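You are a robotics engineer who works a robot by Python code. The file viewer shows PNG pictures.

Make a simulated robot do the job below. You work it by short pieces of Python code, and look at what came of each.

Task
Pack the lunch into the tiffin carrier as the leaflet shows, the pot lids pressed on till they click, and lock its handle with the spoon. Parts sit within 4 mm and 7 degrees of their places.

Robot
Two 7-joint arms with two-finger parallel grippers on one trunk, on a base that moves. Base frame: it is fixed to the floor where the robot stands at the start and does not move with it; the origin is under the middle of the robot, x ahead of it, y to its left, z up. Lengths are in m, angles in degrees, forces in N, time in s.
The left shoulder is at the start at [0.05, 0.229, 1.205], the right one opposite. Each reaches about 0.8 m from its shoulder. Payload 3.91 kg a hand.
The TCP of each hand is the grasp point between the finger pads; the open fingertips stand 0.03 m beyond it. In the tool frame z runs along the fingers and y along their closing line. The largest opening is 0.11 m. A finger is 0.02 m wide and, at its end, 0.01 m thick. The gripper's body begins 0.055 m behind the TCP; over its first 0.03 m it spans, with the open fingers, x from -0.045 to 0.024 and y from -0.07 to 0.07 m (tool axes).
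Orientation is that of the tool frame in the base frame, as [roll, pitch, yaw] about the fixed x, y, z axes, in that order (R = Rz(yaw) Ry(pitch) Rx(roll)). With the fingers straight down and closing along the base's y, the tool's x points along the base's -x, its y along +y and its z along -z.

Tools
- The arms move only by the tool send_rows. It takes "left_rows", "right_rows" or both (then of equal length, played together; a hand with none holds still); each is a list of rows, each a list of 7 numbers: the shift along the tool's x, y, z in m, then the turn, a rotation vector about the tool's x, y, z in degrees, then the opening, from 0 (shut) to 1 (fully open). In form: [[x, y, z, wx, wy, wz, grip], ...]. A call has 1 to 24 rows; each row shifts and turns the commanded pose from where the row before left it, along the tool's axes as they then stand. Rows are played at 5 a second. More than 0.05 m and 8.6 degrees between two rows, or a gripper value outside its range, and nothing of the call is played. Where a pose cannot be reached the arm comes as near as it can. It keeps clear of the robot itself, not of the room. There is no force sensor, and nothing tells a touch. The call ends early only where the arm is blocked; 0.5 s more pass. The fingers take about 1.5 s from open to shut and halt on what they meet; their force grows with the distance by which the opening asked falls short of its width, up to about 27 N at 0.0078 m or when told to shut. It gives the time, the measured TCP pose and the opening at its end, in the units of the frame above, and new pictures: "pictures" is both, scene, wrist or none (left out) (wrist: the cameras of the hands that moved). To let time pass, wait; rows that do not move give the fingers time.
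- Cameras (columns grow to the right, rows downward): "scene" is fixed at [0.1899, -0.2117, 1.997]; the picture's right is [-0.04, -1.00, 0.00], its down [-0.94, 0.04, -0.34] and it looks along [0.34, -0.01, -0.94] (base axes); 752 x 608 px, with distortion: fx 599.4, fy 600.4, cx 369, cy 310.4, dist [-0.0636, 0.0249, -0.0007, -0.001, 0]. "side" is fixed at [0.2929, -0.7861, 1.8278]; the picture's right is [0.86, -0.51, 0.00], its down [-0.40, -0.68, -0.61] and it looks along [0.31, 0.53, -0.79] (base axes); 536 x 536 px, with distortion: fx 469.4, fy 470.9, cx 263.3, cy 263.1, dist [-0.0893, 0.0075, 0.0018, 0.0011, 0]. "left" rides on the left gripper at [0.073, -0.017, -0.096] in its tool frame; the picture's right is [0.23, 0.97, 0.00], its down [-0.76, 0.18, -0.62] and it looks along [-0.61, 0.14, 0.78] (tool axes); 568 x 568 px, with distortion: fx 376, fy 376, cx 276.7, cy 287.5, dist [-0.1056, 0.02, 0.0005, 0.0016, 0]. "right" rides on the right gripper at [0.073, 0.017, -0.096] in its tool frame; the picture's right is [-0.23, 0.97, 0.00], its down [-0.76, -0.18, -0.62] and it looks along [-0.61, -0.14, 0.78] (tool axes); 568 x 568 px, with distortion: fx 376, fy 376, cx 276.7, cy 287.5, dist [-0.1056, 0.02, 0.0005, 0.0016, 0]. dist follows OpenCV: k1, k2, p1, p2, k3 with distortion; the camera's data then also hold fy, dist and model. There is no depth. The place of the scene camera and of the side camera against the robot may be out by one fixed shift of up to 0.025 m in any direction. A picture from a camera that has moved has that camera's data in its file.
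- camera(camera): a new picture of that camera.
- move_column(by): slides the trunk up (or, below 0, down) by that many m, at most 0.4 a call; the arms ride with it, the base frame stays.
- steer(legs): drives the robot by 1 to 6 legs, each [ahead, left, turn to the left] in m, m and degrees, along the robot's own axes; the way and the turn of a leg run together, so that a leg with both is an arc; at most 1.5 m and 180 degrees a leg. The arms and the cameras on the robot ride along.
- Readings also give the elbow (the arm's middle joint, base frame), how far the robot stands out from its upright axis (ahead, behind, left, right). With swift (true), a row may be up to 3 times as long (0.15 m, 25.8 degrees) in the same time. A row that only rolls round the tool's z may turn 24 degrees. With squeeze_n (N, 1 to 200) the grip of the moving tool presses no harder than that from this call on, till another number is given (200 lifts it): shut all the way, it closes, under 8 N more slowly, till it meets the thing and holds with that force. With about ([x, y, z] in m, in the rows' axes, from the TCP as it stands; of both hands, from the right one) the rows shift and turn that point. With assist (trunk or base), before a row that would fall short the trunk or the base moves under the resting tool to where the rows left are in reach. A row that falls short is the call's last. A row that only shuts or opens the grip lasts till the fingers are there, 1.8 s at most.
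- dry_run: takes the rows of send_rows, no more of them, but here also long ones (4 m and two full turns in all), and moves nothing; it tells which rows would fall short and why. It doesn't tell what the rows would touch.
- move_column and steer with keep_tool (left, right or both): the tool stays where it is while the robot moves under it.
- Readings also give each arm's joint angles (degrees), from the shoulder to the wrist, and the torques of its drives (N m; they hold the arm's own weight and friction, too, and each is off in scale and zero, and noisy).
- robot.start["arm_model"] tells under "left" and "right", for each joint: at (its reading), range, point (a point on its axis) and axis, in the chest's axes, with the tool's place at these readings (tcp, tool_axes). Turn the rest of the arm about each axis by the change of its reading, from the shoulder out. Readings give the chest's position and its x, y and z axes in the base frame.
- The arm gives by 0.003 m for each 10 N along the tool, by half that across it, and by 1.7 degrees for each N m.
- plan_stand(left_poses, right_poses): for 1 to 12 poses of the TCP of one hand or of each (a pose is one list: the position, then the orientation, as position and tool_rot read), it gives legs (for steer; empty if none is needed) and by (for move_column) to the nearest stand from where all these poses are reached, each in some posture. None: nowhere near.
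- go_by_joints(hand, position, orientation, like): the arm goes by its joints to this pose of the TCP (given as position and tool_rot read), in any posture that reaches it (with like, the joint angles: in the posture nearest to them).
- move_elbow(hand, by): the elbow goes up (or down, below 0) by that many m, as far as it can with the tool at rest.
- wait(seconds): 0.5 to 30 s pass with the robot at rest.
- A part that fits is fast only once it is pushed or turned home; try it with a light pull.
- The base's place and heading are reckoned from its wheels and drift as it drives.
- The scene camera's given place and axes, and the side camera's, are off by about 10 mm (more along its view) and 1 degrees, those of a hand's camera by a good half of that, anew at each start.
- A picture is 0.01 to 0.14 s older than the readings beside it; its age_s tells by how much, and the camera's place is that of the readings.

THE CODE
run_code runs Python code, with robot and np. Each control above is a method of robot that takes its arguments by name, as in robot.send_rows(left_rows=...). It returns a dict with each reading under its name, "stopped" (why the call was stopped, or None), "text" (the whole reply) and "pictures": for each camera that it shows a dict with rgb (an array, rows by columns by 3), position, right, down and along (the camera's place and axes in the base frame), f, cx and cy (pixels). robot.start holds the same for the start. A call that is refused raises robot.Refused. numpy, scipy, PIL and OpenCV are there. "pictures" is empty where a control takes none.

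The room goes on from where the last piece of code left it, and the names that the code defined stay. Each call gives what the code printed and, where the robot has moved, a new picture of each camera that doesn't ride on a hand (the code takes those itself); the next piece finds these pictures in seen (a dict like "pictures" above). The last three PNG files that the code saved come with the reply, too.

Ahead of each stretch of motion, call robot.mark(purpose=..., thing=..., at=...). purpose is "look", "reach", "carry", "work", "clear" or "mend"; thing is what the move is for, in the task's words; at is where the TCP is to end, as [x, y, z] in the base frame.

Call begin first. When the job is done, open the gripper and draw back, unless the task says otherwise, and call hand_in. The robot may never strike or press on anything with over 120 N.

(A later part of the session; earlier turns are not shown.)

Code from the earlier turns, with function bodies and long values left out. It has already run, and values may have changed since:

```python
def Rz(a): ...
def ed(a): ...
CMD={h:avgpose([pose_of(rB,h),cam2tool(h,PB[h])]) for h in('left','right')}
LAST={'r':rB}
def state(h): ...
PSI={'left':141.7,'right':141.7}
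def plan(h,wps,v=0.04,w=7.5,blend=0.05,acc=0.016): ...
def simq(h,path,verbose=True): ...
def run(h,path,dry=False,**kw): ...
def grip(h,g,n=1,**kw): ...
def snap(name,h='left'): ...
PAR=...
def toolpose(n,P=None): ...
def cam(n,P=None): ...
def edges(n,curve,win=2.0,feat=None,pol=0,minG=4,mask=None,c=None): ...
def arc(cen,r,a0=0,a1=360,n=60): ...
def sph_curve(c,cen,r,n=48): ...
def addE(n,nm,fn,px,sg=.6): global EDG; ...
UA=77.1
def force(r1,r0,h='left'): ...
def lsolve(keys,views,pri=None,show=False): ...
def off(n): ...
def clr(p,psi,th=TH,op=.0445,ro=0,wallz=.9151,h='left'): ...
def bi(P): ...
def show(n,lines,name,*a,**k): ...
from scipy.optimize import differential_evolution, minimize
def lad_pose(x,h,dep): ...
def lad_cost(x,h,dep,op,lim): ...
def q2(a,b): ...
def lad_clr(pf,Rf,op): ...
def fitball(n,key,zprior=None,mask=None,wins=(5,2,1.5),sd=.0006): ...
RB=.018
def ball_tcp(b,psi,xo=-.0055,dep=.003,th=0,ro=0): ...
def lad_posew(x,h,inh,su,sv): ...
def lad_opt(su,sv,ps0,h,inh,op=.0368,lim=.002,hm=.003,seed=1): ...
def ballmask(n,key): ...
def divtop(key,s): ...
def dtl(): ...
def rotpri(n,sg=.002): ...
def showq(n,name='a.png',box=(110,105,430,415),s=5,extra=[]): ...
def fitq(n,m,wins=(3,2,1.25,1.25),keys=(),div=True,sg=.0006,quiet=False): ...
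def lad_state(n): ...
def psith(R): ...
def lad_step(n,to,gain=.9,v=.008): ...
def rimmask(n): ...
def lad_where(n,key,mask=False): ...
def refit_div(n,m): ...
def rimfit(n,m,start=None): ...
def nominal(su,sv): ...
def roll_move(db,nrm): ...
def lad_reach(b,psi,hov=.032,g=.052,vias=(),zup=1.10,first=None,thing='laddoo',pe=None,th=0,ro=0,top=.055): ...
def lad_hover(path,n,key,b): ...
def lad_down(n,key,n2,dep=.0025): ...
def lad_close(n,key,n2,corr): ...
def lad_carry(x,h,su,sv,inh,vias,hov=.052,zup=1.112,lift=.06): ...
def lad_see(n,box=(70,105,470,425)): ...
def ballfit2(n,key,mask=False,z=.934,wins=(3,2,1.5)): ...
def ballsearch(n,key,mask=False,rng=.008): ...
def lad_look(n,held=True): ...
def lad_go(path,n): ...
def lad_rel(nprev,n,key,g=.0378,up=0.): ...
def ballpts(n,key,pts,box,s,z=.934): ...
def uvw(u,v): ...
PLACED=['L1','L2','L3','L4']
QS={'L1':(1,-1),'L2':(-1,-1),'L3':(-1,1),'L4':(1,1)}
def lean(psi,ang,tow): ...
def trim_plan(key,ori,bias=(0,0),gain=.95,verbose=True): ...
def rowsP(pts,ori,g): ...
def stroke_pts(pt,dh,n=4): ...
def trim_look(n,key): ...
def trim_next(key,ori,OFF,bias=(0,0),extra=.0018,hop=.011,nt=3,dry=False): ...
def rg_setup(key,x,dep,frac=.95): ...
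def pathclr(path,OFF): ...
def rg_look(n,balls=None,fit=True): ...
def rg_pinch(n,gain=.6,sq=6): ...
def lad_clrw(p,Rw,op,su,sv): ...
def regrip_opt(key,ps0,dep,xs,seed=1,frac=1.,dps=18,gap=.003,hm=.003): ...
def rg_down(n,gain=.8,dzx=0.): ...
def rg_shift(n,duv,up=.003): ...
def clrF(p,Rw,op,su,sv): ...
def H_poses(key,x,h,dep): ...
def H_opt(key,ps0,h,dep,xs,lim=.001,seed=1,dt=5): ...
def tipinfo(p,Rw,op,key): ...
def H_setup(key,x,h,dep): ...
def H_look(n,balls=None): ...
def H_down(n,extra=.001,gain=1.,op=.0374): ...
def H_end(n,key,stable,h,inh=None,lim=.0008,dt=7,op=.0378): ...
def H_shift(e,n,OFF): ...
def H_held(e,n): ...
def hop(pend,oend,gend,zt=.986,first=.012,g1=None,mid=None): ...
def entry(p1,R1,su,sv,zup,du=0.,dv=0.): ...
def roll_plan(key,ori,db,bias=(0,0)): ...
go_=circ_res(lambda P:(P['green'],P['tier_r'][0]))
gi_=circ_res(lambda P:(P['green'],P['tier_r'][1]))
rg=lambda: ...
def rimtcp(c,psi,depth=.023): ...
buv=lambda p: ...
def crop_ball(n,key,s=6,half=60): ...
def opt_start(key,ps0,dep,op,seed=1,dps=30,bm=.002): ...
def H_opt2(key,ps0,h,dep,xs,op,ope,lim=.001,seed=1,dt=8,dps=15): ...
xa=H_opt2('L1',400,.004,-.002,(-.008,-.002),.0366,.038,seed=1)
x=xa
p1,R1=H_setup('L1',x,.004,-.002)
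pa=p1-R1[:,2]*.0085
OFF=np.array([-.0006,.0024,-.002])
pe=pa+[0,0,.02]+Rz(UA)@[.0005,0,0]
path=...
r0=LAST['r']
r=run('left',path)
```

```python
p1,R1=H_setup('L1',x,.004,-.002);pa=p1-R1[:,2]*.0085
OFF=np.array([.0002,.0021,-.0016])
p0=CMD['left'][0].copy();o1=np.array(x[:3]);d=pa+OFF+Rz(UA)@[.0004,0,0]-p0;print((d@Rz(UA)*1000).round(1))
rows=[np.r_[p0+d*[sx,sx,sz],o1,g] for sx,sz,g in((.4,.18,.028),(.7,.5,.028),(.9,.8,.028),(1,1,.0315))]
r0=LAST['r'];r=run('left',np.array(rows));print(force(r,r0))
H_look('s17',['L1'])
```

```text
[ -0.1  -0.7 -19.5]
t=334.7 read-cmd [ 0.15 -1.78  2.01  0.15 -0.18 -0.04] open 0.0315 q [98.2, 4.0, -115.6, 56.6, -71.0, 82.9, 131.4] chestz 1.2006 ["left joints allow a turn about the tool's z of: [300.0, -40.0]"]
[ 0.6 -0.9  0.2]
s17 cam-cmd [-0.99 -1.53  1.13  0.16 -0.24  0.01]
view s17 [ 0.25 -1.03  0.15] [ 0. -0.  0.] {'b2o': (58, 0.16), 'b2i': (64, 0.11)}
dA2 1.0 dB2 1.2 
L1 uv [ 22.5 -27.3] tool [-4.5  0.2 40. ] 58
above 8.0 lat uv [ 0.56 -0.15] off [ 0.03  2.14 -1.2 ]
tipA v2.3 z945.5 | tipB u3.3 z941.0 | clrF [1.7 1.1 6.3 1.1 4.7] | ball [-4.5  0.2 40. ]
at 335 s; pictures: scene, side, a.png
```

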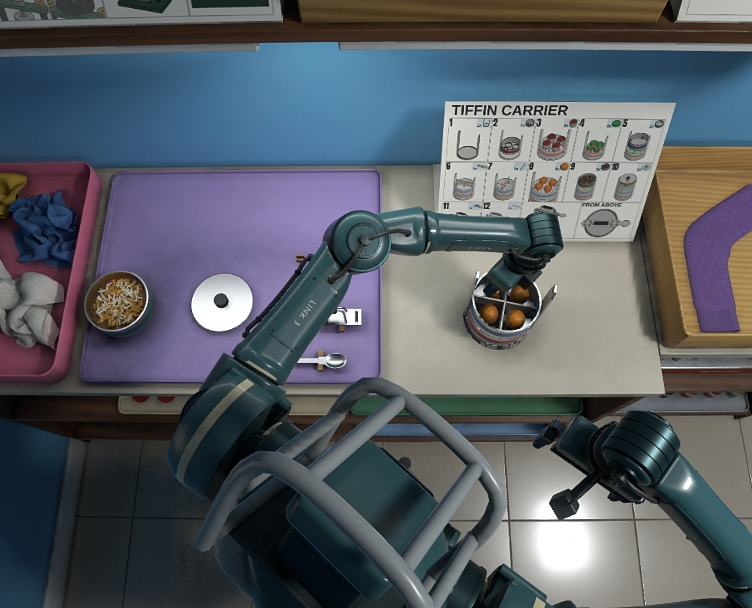

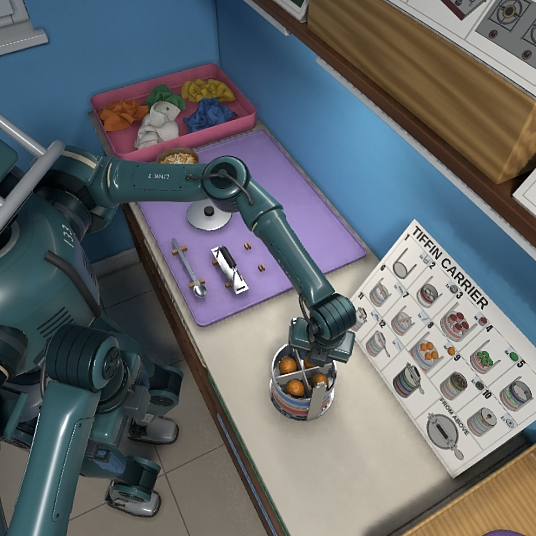

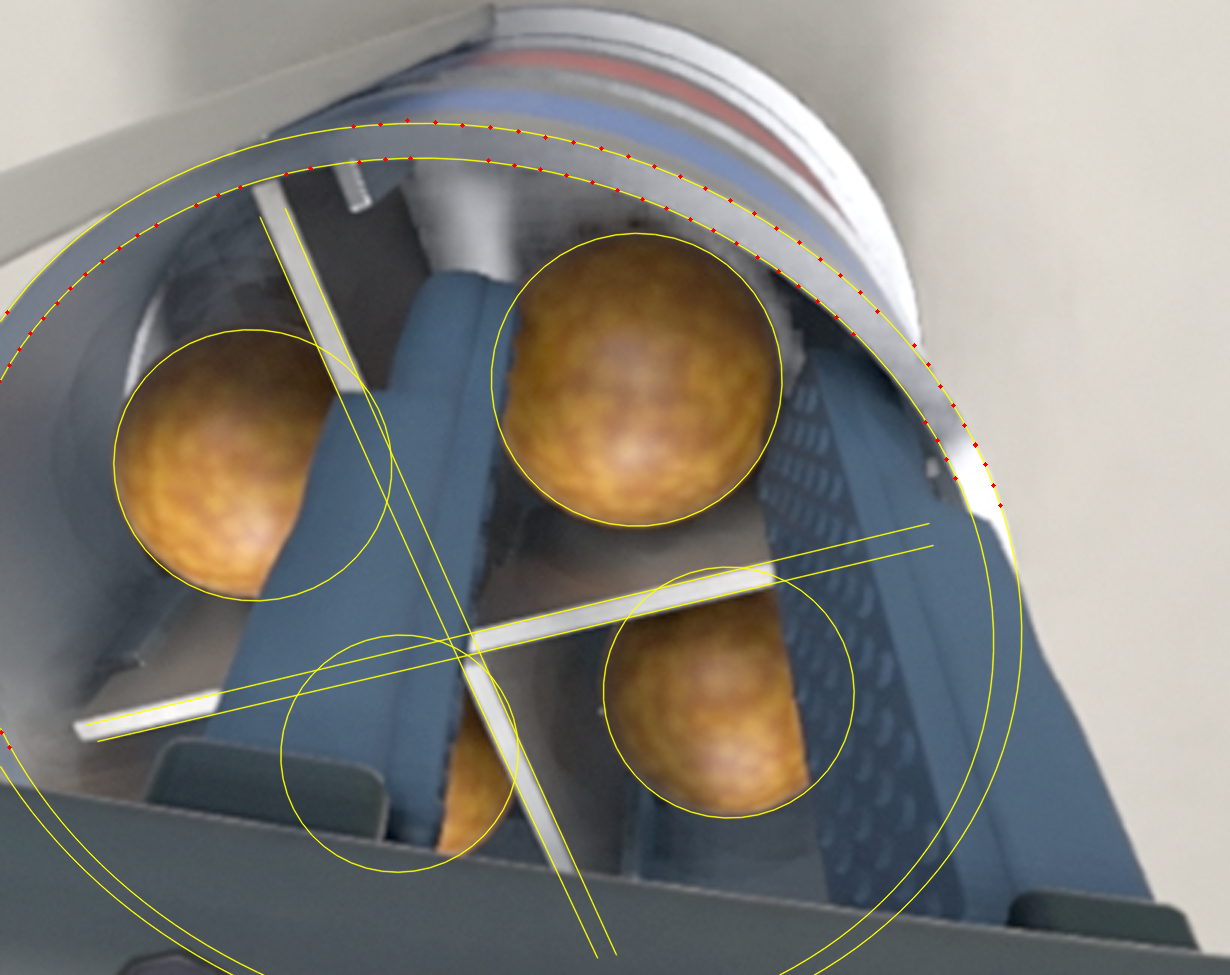

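```python
ST1=PAR['L1'].copy()
H_down('s18',extra=.0015,op=.0369)
```

```text
[ 0.7  0.2 -9.5]
t=336.2 read-cmd [ 0.5  -2.2   4.53  0.07 -0.25 -0.05] open 0.0355 q [97.5, 4.0, -115.8, 56.2, -71.4, 82.3, 131.1] chestz 1.2003 ["left joints allow a turn about the tool's z of: [300.0, -40.0]"]
[-2.   1.8  7.3]
s18 cam-cmd [ 0.08 -2.22  5.57 -0.01 -0.28 -0.04]
view s18 [-0.05 -0.87  1.16] [ 0. -0.  0.] {'b2o': (50, 0.14), 'b2i': (54, 0.15)}
dA2 1.2 dB2 0.0 
L1 uv [ 23. -27.] tool [-3.8 -0.6 33.8] 66
above 1.7 lat uv [-0.49 -0.45] off [-0.14  2.35 -4.52]
tipA v0.6 z939.5 | tipB u2.8 z934.7 | clrF [ 0.  -0.2  3.4 -0.4  4.1] | ball [-3.8 -0.6 33.8]
at 336 s; pictures: scene, side, a.png
```

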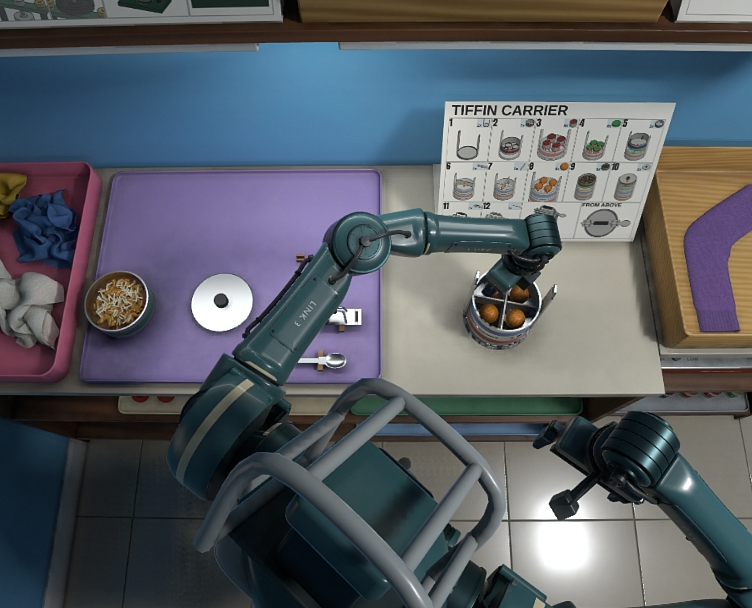

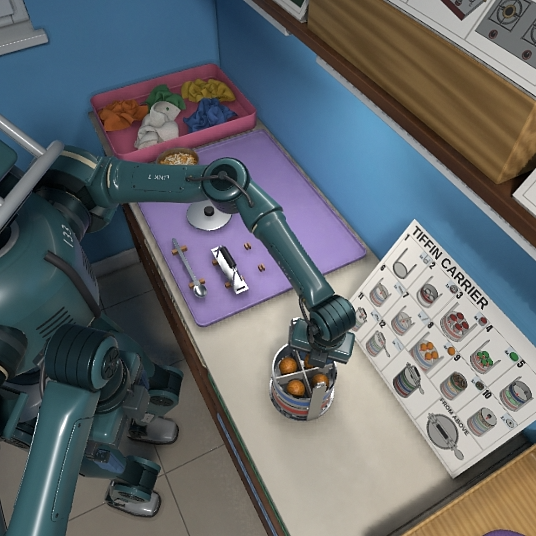

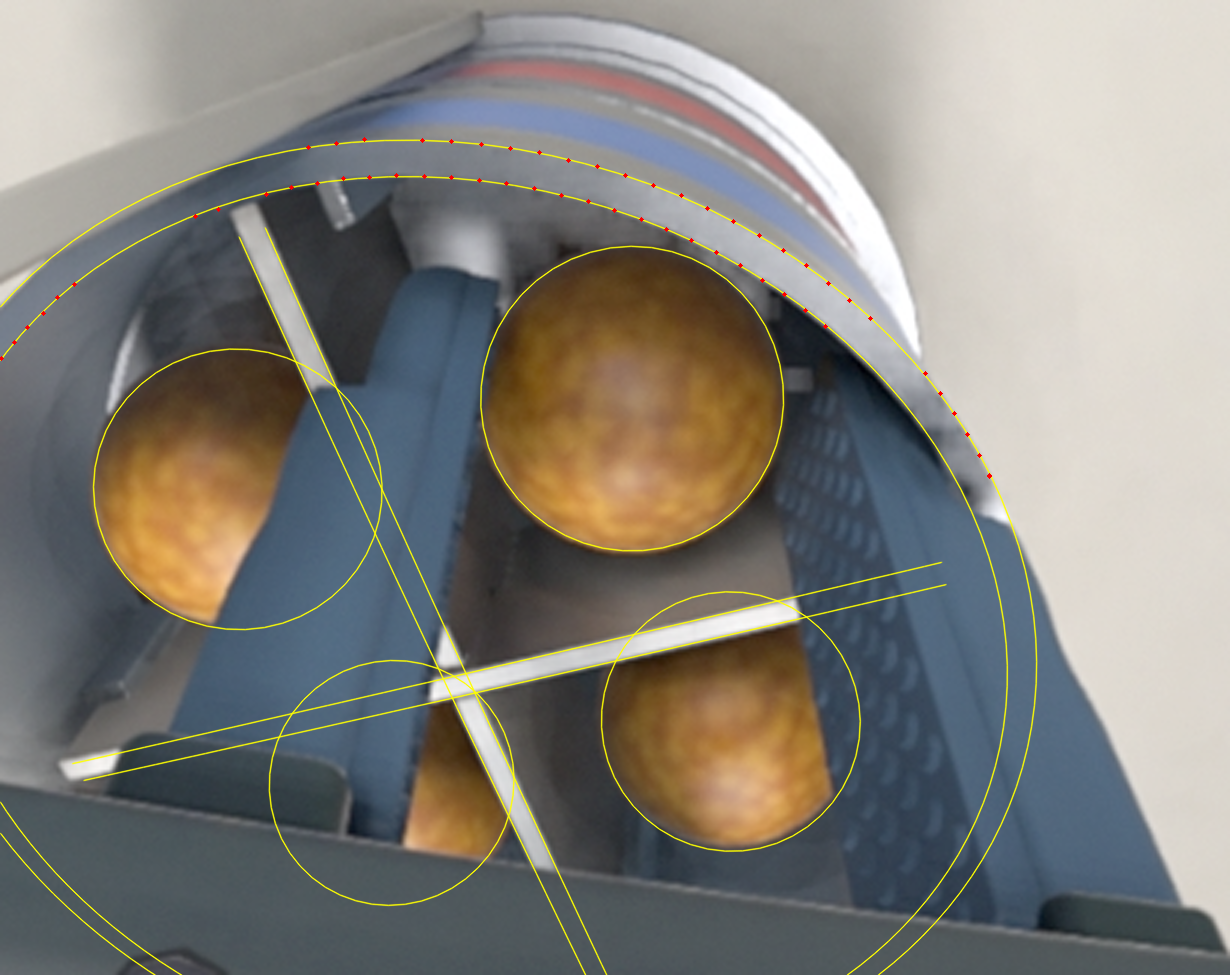

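```python
p0=CMD['left'][0].copy();o=(PSI['left'],*state('left')[2:])
r0=LAST['r'];r=run('left',np.array(rowsP([p0],o,0)*3),squeeze_n=6);print(force(r,r0))
H_look('s19',['L1'])
p,Rw=toolpose('s19');inh=(PAR['L1']-p)@Rw;inh[1]=0;PAR['L1']=p+Rw@inh
E={}
for h in(.002,.003,.005):
    E[h]=H_end('s19','L1',ST1,h,inh=inh,lim=.0008,op=.037)
```

```text
t=337.1 read-cmd [ 2.2  -1.    4.73  0.01  0.24 -0.01] open 0.0341 q [97.2, 4.0, -115.7, 55.8, -71.2, 82.4, 130.7] chestz 1.2003 ["left joints allow a turn about the tool's z of: [300.0, -40.0]"]
[ 0.8  0.3 -0.3]
s19 cam-cmd [ 0.56 -2.44  3.98 -0.08  0.27 -0.05]
view s19 [-0.5  -1.37  0.96] [0. 0. 0.] {'b2o': (49, 0.13), 'b2i': (49, 0.13)}
dA2 1.0 dB2 -0.4 
L1 uv [ 22.7 -27.7] tool [-3.5 -0.1 33. ] 61
above 0.9 lat uv [-0.4   0.12] off [-0.42  2.52 -3.86]
tipA v1.3 z938.9 | tipB u2.9 z934.0 | clrF [ 0.8 -0.2  3.9 -0.   3.7] | ball [-3.5 -0.1 33. ]
0.002 [-5.1  0.5  3.6  0.7 -0.4] ball [ 25.3 -27.8 936. ] rock [0.5 1.4] tipA v0.4 z942.5 | tipB u3.5 z933.8 | clrF [-0.1 -0.1  4.9 -0.1  2.5] 
0.003 [-5.2  0.3  3.6  0.6 -0.5] ball [ 25.2 -27.8 937. ] rock [0.6 1.4] tipA v0.5 z943.4 | tipB u3.4 z934.9 | clrF [-0.1 -0.1  4.8 -0.1  2.5] 
0.005 [-5.5  0.3  3.9  0.7 -0.4] ball [ 25.2 -27.8 939. ] rock [0.6 1.4] tipA v0.5 z945.6 | tipB u3.3 z936.7 | clrF [-0.  -0.   4.8 -0.   2.5]
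at 337 s; pictures: scene, side, a.png
```

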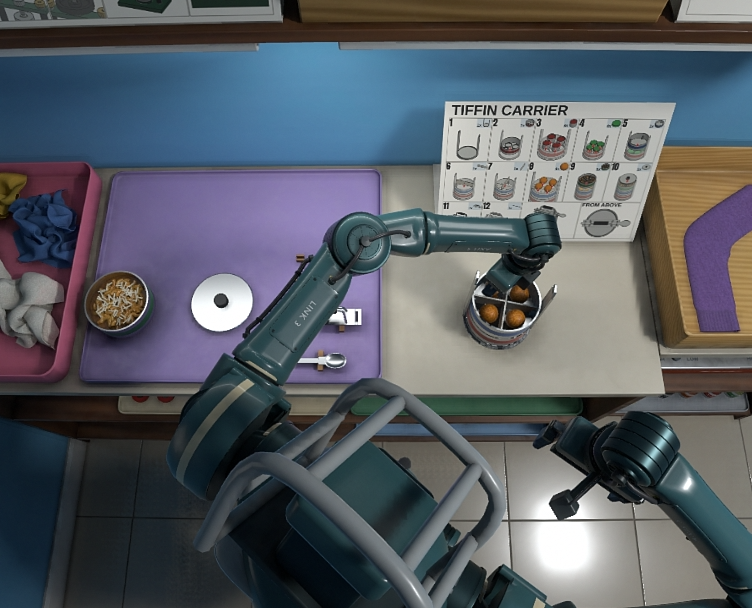

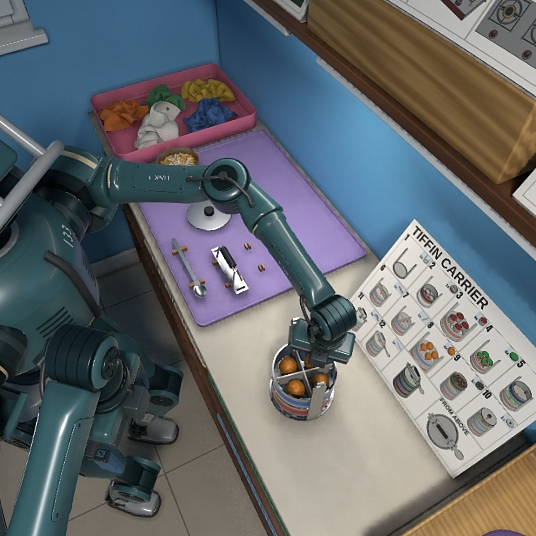

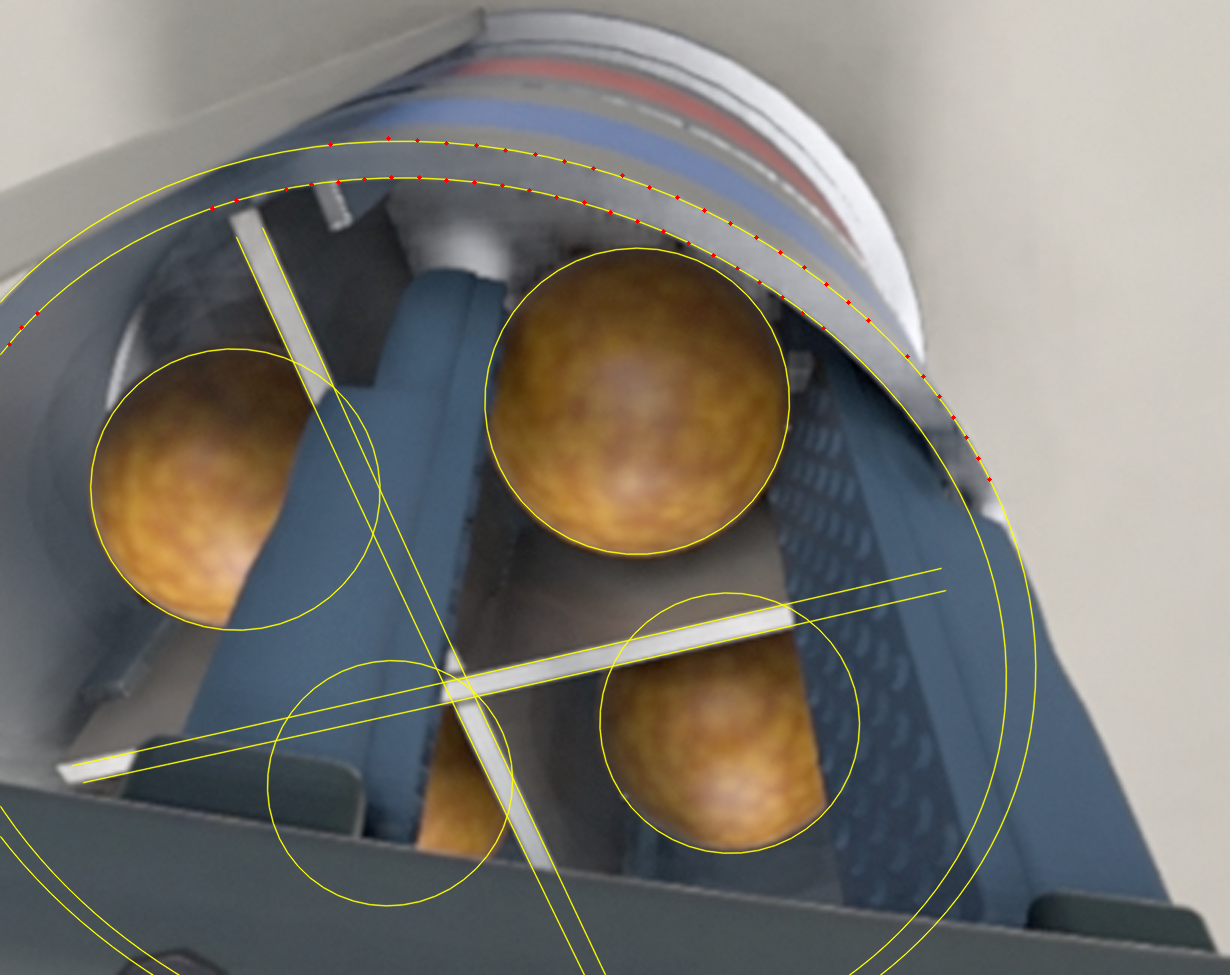

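```python
e=E[.002]
H_shift(e,'s20',np.array([0,.0025,-.0007]))
```

```text
t=338.2 read-cmd [ 1.32 -0.73  0.92  0.21  0.12  0.26] open 0.0341 q [96.3, 2.8, -115.1, 52.0, -69.9, 86.1, 123.6] chestz 1.2001 ["left joints allow a turn about the tool's z of: [290.0, -50.0]"]
[ 1.4 -0.1 -6.2]
s20 cam-cmd [-0.29 -0.52  0.77  0.18  0.07  0.19]
view s20 [ 0.13 -0.59  0.14] [ 0. -0.  0.] {'b2o': (53, 0.11), 'b2i': (56, 0.15)}
dA2 -0.4 dB2 0.2 
above 2.6 lat uv [4.44 0.79] off [-0.47  1.   -0.7 ]
tipA v1.6 z942.3 | tipB u6.0 z934.0 | clrF [1.1 2.2 7.2 0.1 1.3] | ball [-6.9  3.4 33.8]
in hand [-2.5 -0.3 31.3] ball [ 27.8 -27.6   3.9] will rest at [ 28.4 -26.1]
at 338 s; pictures: scene, side, a.png
```

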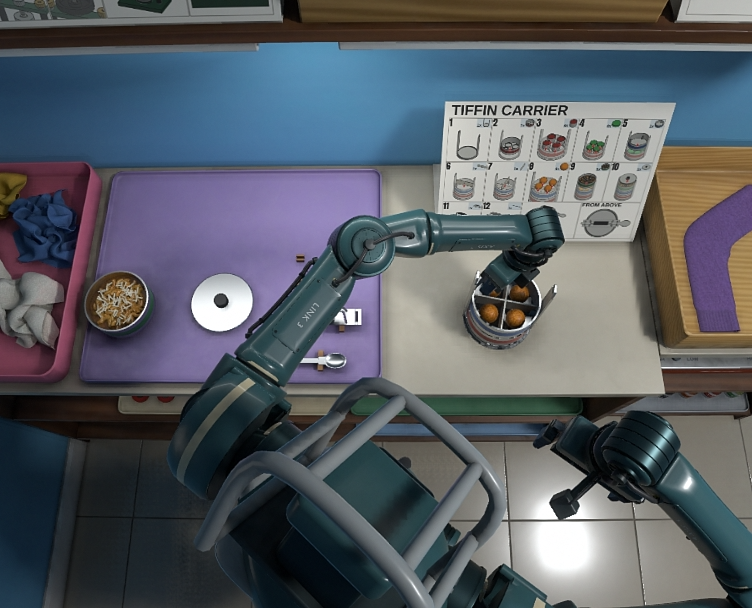

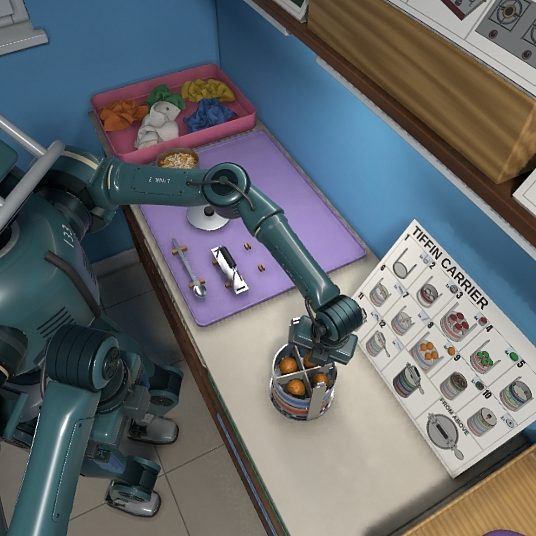

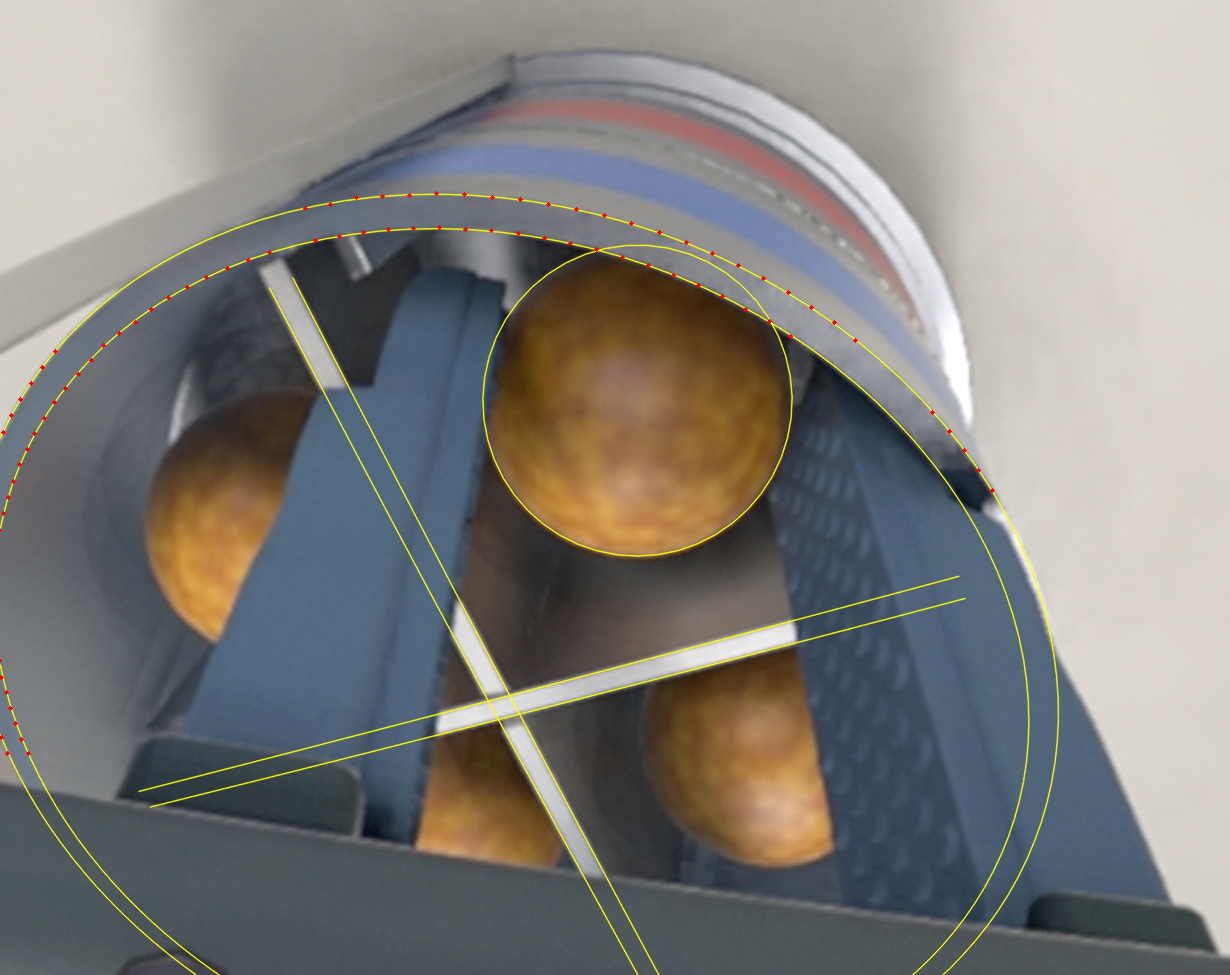

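```python
p0=CMD['left'][0].copy();o=(PSI['left'],*state('left')[2:]);d=Rz(UA)@[-.0024,.0002,0]
r0=LAST['r'];r=run('left',np.array(rowsP([p0+d*.6,p0+d],o,0)));print(force(r,r0))
H_held(e,'s21')
```

```text
t=338.9 read-cmd [ 0.25 -1.33  1.22  0.14  0.06  0.25] open 0.0341 q [96.2, 2.3, -115.0, 51.2, -69.9, 86.3, 123.6] chestz 1.2001 ["left joints allow a turn about the tool's z of: [290.0, -50.0]"]
[-0.4  0.3  0.5]
s21 cam-cmd [ 1.66 -1.11  0.96  0.2  -0.05  0.36]
view s21 [-0.31 -0.32  1.03] [0. 0. 0.] {'b2o': (61, 0.16), 'b2i': (59, 0.12)}
dA2 0.8 dB2 -0.4 
above 3.7 lat uv [2.03 1.08] off [-0.33  1.14 -1.75]
tipA v1.4 z943.3 | tipB u3.4 z935.1 | clrF [0.8 0.  5.9 1.2 3.5] | ball [-4.9  2.3 35.3]
in hand [-2.8 -0.3 31.7] ball [ 25.  -27.1   4.4] will rest at [ 25.6 -25.7]
at 339 s; pictures: scene, side, a.png
```

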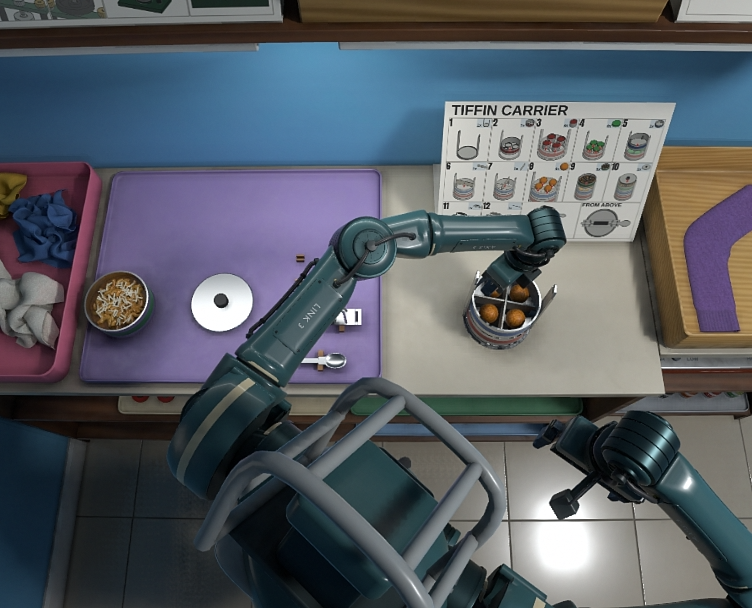

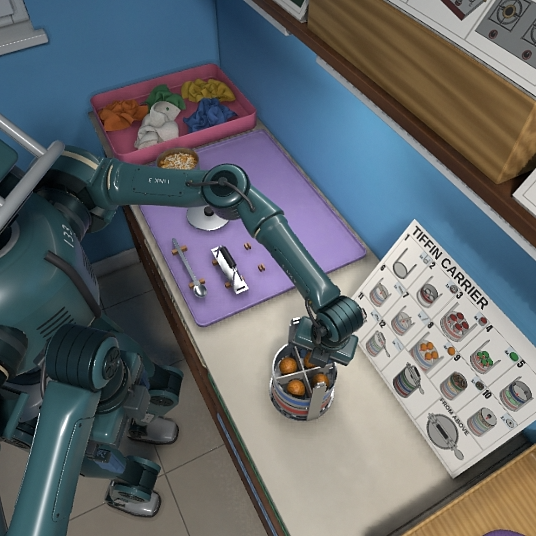

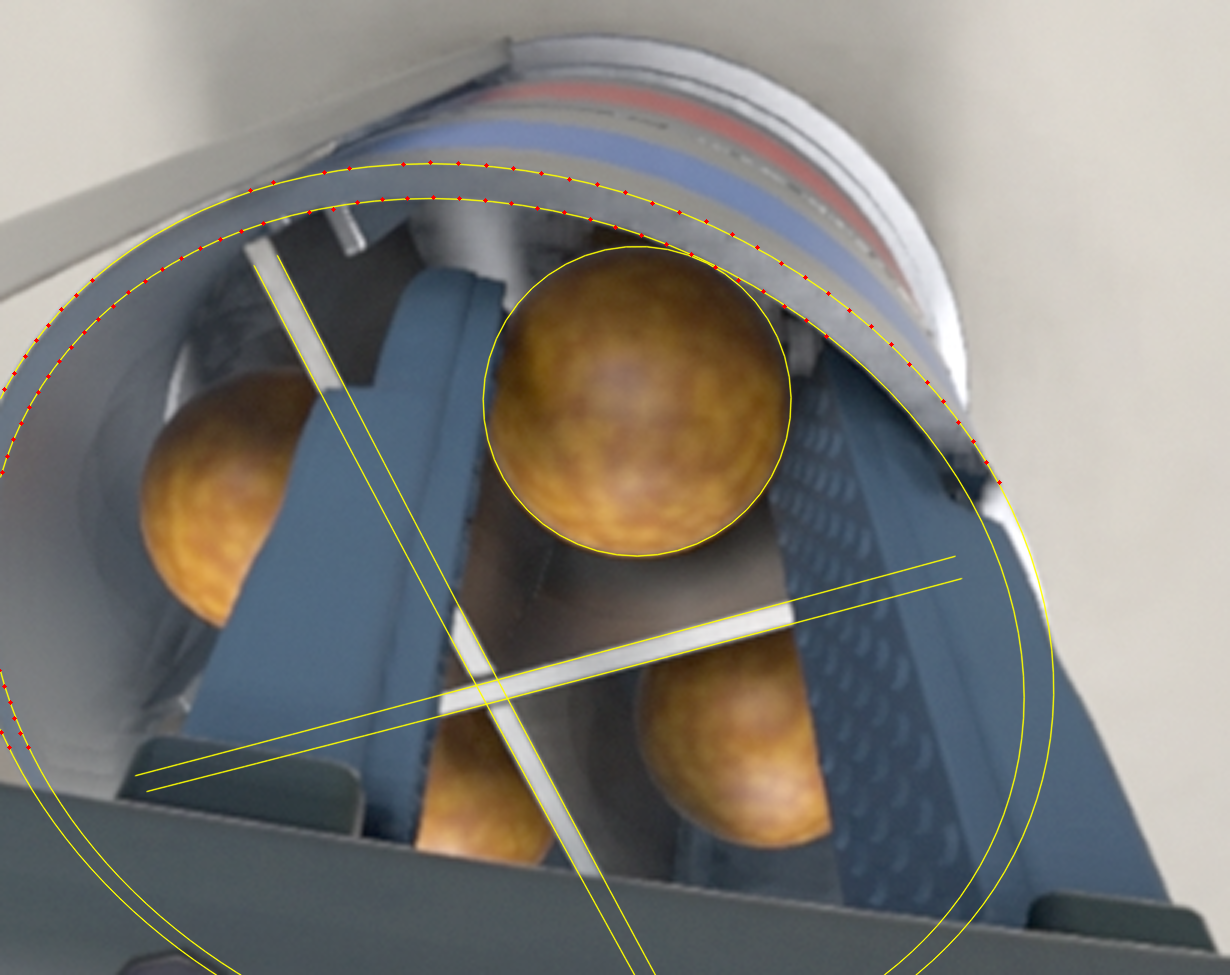

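```python
r0=LAST['r'];r=grip('left',.0373);print(force(r,r0))
PAR['L1']=e['rest'].copy()
H_look('s22',['L1'])
```

```text
t=339.6 read-cmd [ 1.35 -0.73  1.62  0.14  0.06  0.25] open 0.0364 q [96.2, 2.3, -115.0, 51.4, -69.9, 86.2, 123.7] chestz 1.2001 ["left joints allow a turn about the tool's z of: [290.0, -50.0]"]
[-0.5 -1.3 -0.6]
s22 cam-cmd [-0.77 -1.95  1.47  0.14  0.04  0.38]
view s22 [-0.39 -0.29  0.28] [ 0. -0.  0.] {'b2o': (57, 0.11), 'b2i': (59, 0.13)}
dA2 1.2 dB2 -1.0 
L1 uv [ 24.7 -25.2] tool [-4.3 -0.8 35.5] 61
above 3.4 lat uv [-0.31 -0.97] off [ 0.19  1.19 -1.31]
tipA v-0.0 z943.1 | tipB u2.6 z934.5 | clrF [-0.6 -0.8  5.   1.   3.7] | ball [-4.3 -0.8 35.5]
at 340 s; pictures: scene, side, a.png
```

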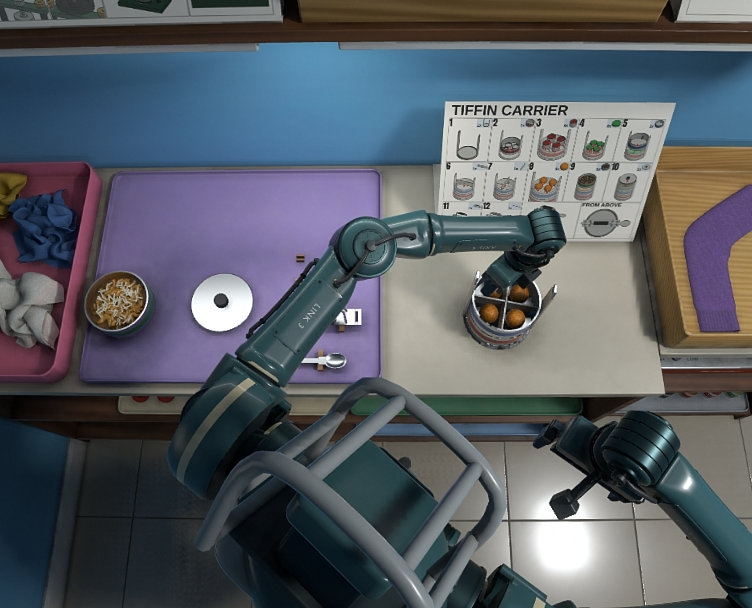

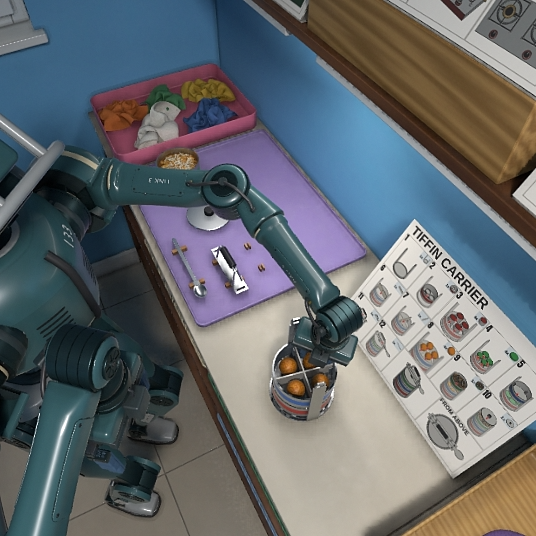

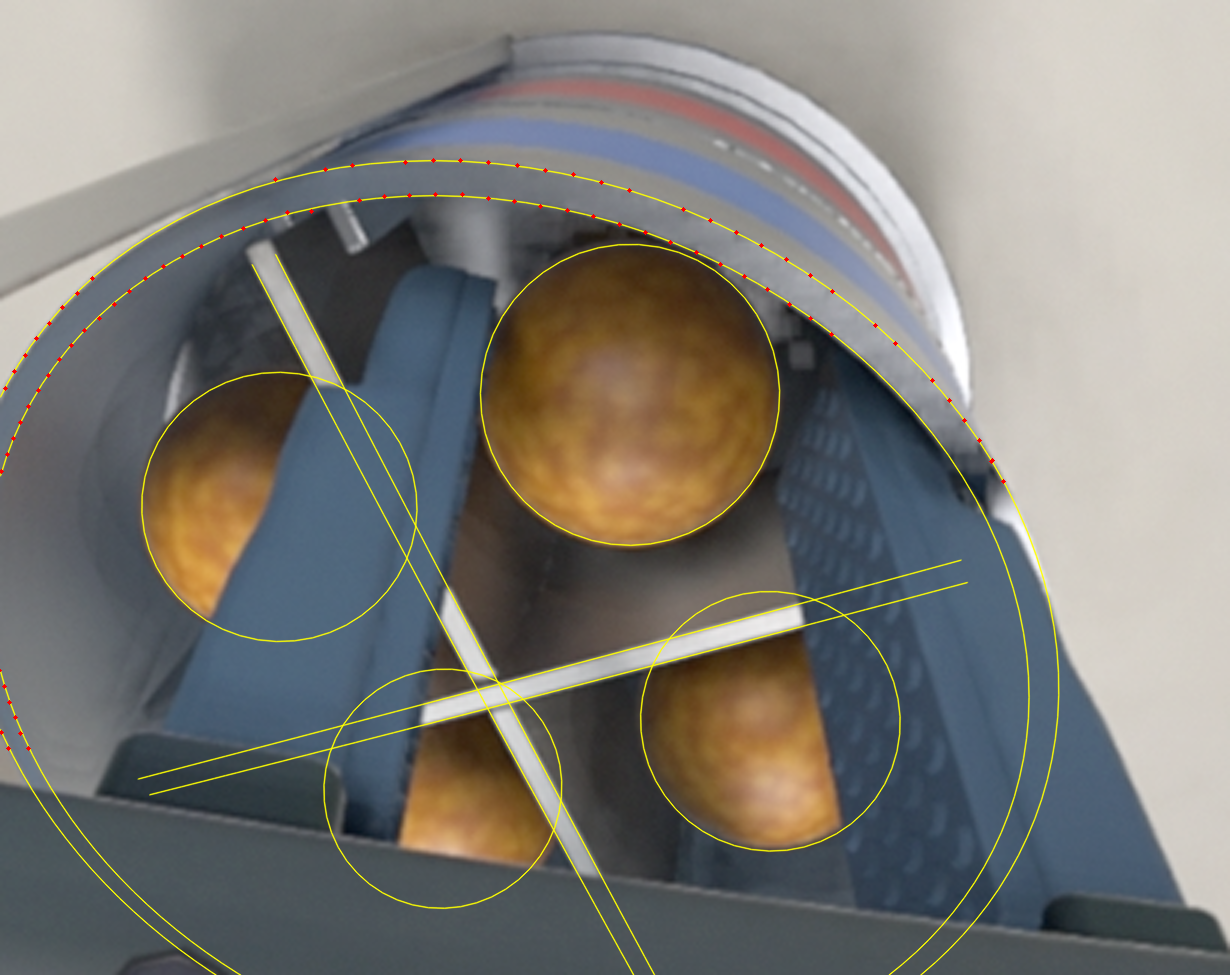

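```python
p0=CMD['left'][0].copy();o=np.array([PSI['left'],*state('left')[2:]]);ex=ed(o[0])*.0005
rows=[np.r_[p0+ex+[0,0,.002],o,.0373],np.r_[p0+ex+[0,0,.0048],o,.0335],np.r_[p0+ex+[0,0,.011],o,.030],np.r_[p0+ex+[0,0,.026],o,.030]]
top=np.r_[p0[:2]+[.006,.004],1.07]
for s in(.3,.62,.88,1): rows.append(np.r_[rows[3][:3]+(top-rows[3][:3])*[s*s,s*s,s],o+(np.array([o[0]-12,0,0])-o)*s*s,.03+.025*s*s])
path=np.array(rows);pathclr(path[2:],np.array([0,.0012,-.001]))
robot.mark(purpose='clear',thing='laddoo',at=[float(v) for v in top])
r0=LAST['r'];r=run('left',path,squeeze_n=200);print(force(r,r0))
H_look('s23',['L1','L2','L3','L4'])
showq('s23',box=(110,30,480,370),s=3,extra=[sph_curve(cam('s23'),PAR[k],RB) for k in PLACED])
```

```text
wall/body [2.3 1.4] dividers 3.2 balls [ 3.5 19.6 48.  16.9] rows 6
t=341.8 read-cmd [-1.75 -3.53  1.4  -0.13 -0.18  0.03] open 0.0548 q [106.6, 12.2, -107.9, 64.8, -69.3, 84.4, 114.9] chestz 1.2001 ["left joints allow a turn about the tool's z of: [280.0, -60.0]"]
[-0.4  1.5  0.5]
s23 cam-cmd [-0.77 -3.76  1.54 -0.11 -0.25  0.09]
view s23 [-1.01 -0.78  0.52] [-0.01  0.01  0.  ] {'b2o': (98, 0.19), 'b2i': (121, 0.19)}
dA2 1.0 dB2 -1.0 
L1 uv [ 24.6 -25.2] tool [ -6.4  -6.6 137.5] 81
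L2 uv [-25.8 -26.2] tool [-39.2  31.6 137.5] 71
L3 uv [-25.5  24.8] tool [-77.   -2.6 137.4] 69
L4 uv [25.5 25.9] tool [-43.9 -41.4 137.3] 45
above 105.5 lat uv [13.12 -5.11] off [ 1.85  3.21 -1.5 ]
tipA v1.7 z1041.4 | tipB u-10.5 z1041.6 | clrF [ 90.2  90.4 103.5  80.4  26.1] | ball [ -6.4  -6.6 137.5]
at 342 s; pictures: scene, side, a.png
```

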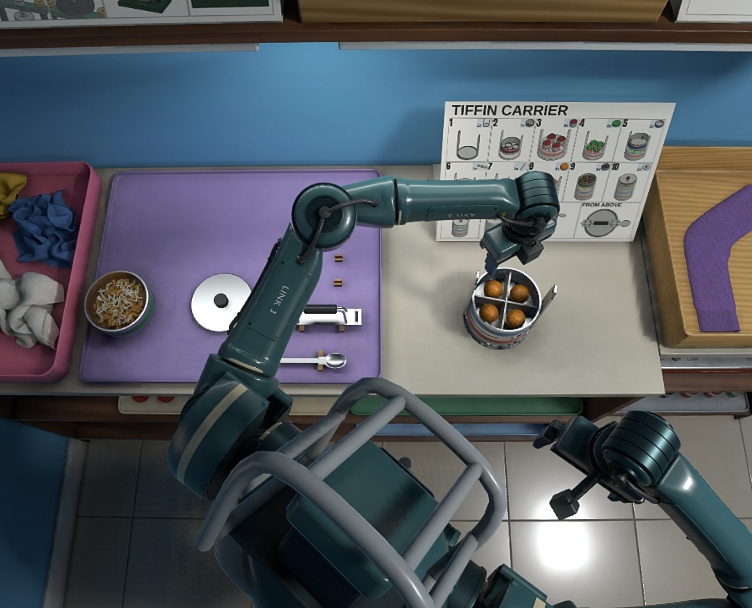

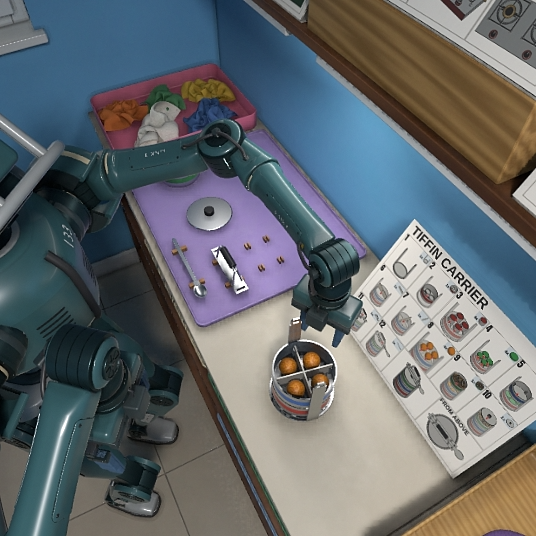

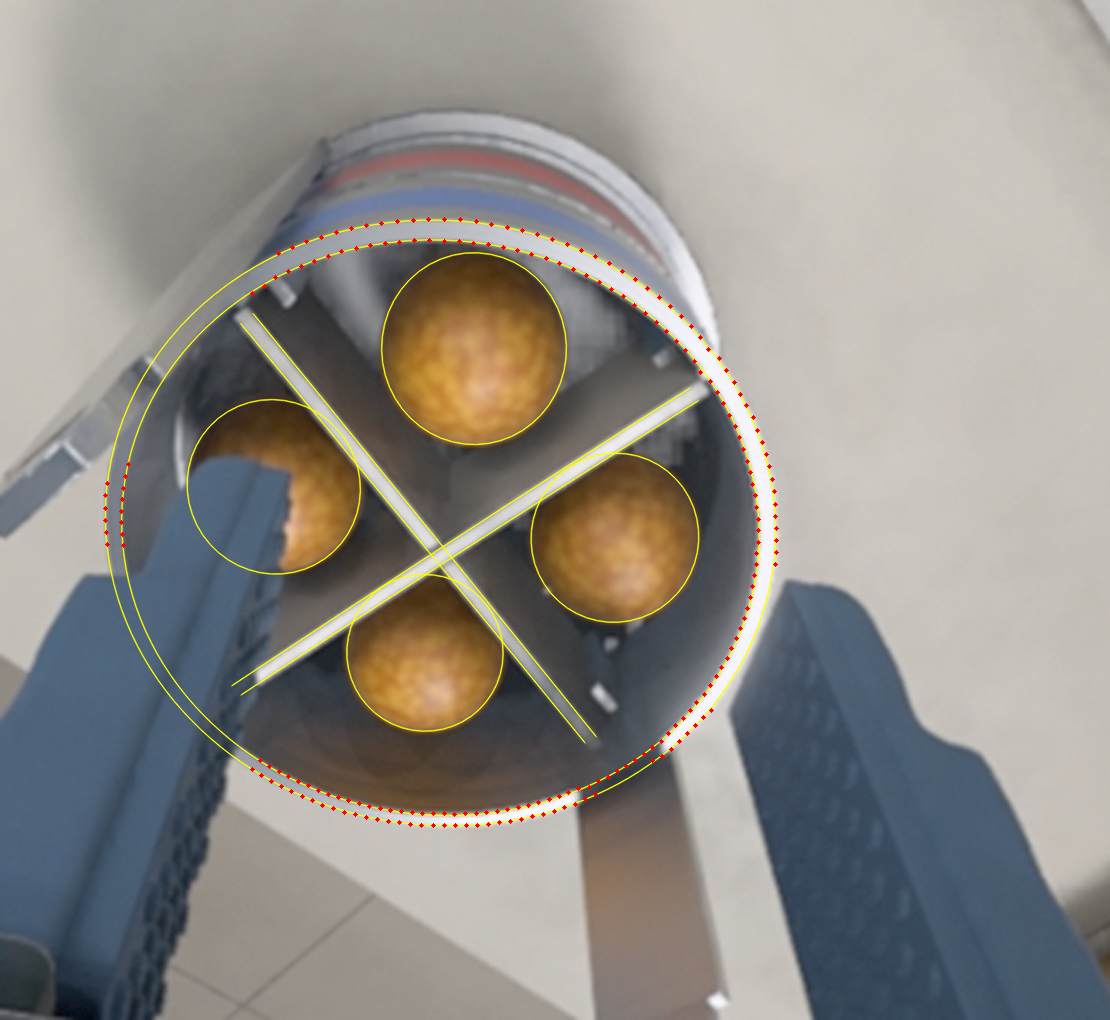

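```python
PG=355.;pe=rimtcp(PAR['green'],PG,.017);print(pe)
p0=CMD['left'][0].copy()
W=[dict(p=p0+[.008,.004,.026],v=.03,b=.015),dict(p=np.array([.62,-.30,1.09]),psi=380,g=.03,b=.08),dict(p=np.array([.61,.08,1.0]),psi=360,b=.08),dict(p=pe+[0,0,.062],psi=PG,g=.02,b=.03),dict(p=pe+[0,0,.032],v=.025)]
path=plan('left',W,v=.047,w=8.3,acc=.02)
cl=np.array([clr(k[:3],k[3],k[4],k[6],k[5],.961) for k in np.vstack([np.linspace(a,b_,4) for a,b_ in zip(path[:-1],path[1:])])]);print(cl.min(0))
simq('left',path);print(path.round(3));run('left',path,dry=True)
```

```text
[0.60360941 0.21516572 0.92864503]
[ 17.2 101.4 155.5 100.4]
rows 17 err 0.0 minmargin [49. 14. 30. 15. 63. 14. 58.] end [ 106.  133. -104.  111. -101.   91.   12.]
[[  0.615  -0.456   1.091 387.332   0.      0.      0.055]
 [  0.617  -0.415   1.094 385.439   0.      0.      0.048]
 [  0.618  -0.369   1.093 383.251   0.      0.      0.041]
 [  0.619  -0.323   1.089 381.017   0.      0.      0.035]
 [  0.619  -0.277   1.083 378.723   0.      0.      0.032]
 [  0.618  -0.231   1.074 376.376   0.      0.      0.03 ]
 [  0.617  -0.186   1.063 373.998   0.      0.      0.03 ]
 [  0.616  -0.141   1.052 371.619   0.      0.      0.03 ]
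 [  0.615  -0.096   1.042 369.24    0.      0.      0.03 ]
 [  0.613  -0.05    1.031 366.861   0.      0.      0.03 ]
 [  0.612  -0.005   1.02  364.483   0.      0.      0.03 ]
 [  0.611   0.04    1.01  362.14    0.      0.      0.03 ]
 [  0.609   0.086   1.002 360.001   0.      0.      0.029]
 [  0.608   0.132   0.997 358.092   0.      0.      0.026]
 [  0.605   0.178   0.993 356.365   0.      0.      0.023]
 [  0.604   0.213   0.98  355.095   0.      0.      0.02 ]
 [  0.604   0.215   0.961 355.      0.      0.      0.02 ]]
every row is in reach
at 342 s; pictures: scene, side
```

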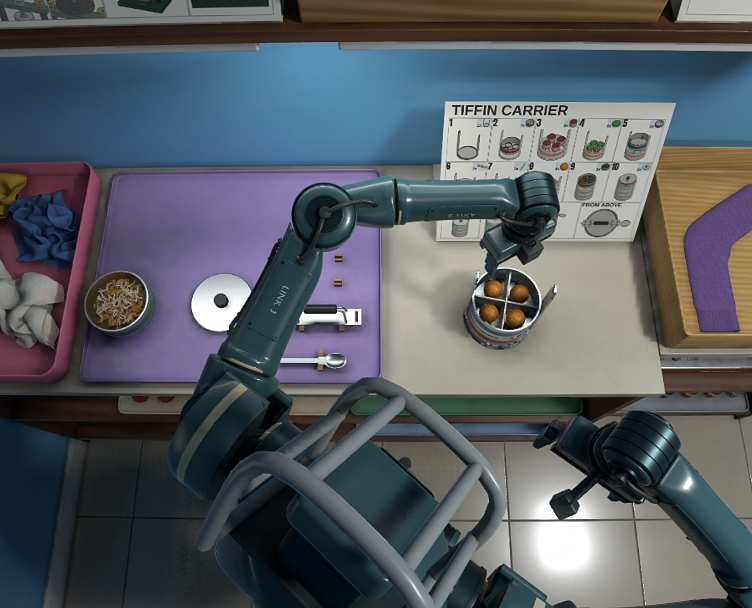

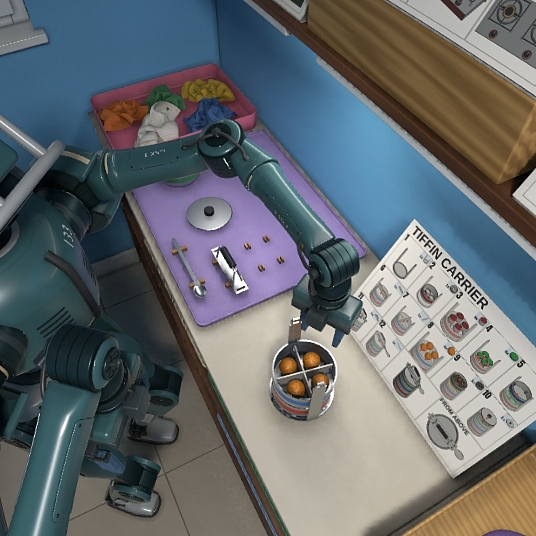

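```python
robot.mark(purpose='reach',thing='green tier',at=[float(v) for v in pe])
r=run('left',path);snap('t0');PAR['v_t0']=np.zeros(6)
G0=PAR['green'].copy()
for w in(5,3,1.5,1.2):
    for nm,fn_,i in(('go',go_,0),('gi',gi_,1)): addE('t0',nm,fn_,edges('t0',arc(PAR['green'],PAR['tier_r'][i],n=140),w))
    lsolve(['green'],['t0'])
print(PAR['green']*1000,(PAR['green']-G0)*1000);p,Rw=toolpose('t0');print('in tool',(PAR['green']-p)@Rw*1000,'off',off('t0')*1000)
show('t0',rg(),'a.png',(0,60,440,420),3)
```

```text
t=345.8 read-cmd [-1.81 -2.37  0.65  0.23  0.38 -0.  ] open 0.0205 q [104.5, 133.1, -103.1, 111.6, -100.1, 91.7, 13.0] chestz 1.2005 ["left joints allow a turn about the tool's z of: [180.0, -160.0]"]
t0 cam-cmd [-1.71 -4.03 -0.    0.07  0.2   0.15]
[610.01261494 278.07617524 915.52062784] [ 0.92982541  0.34943211 -0.12440364]
in tool [  2.09736884 -65.38695509  45.42986403] off [ 1.17422283  2.13122516 -0.21748947]
at 346 s; pictures: scene, side, a.png
```

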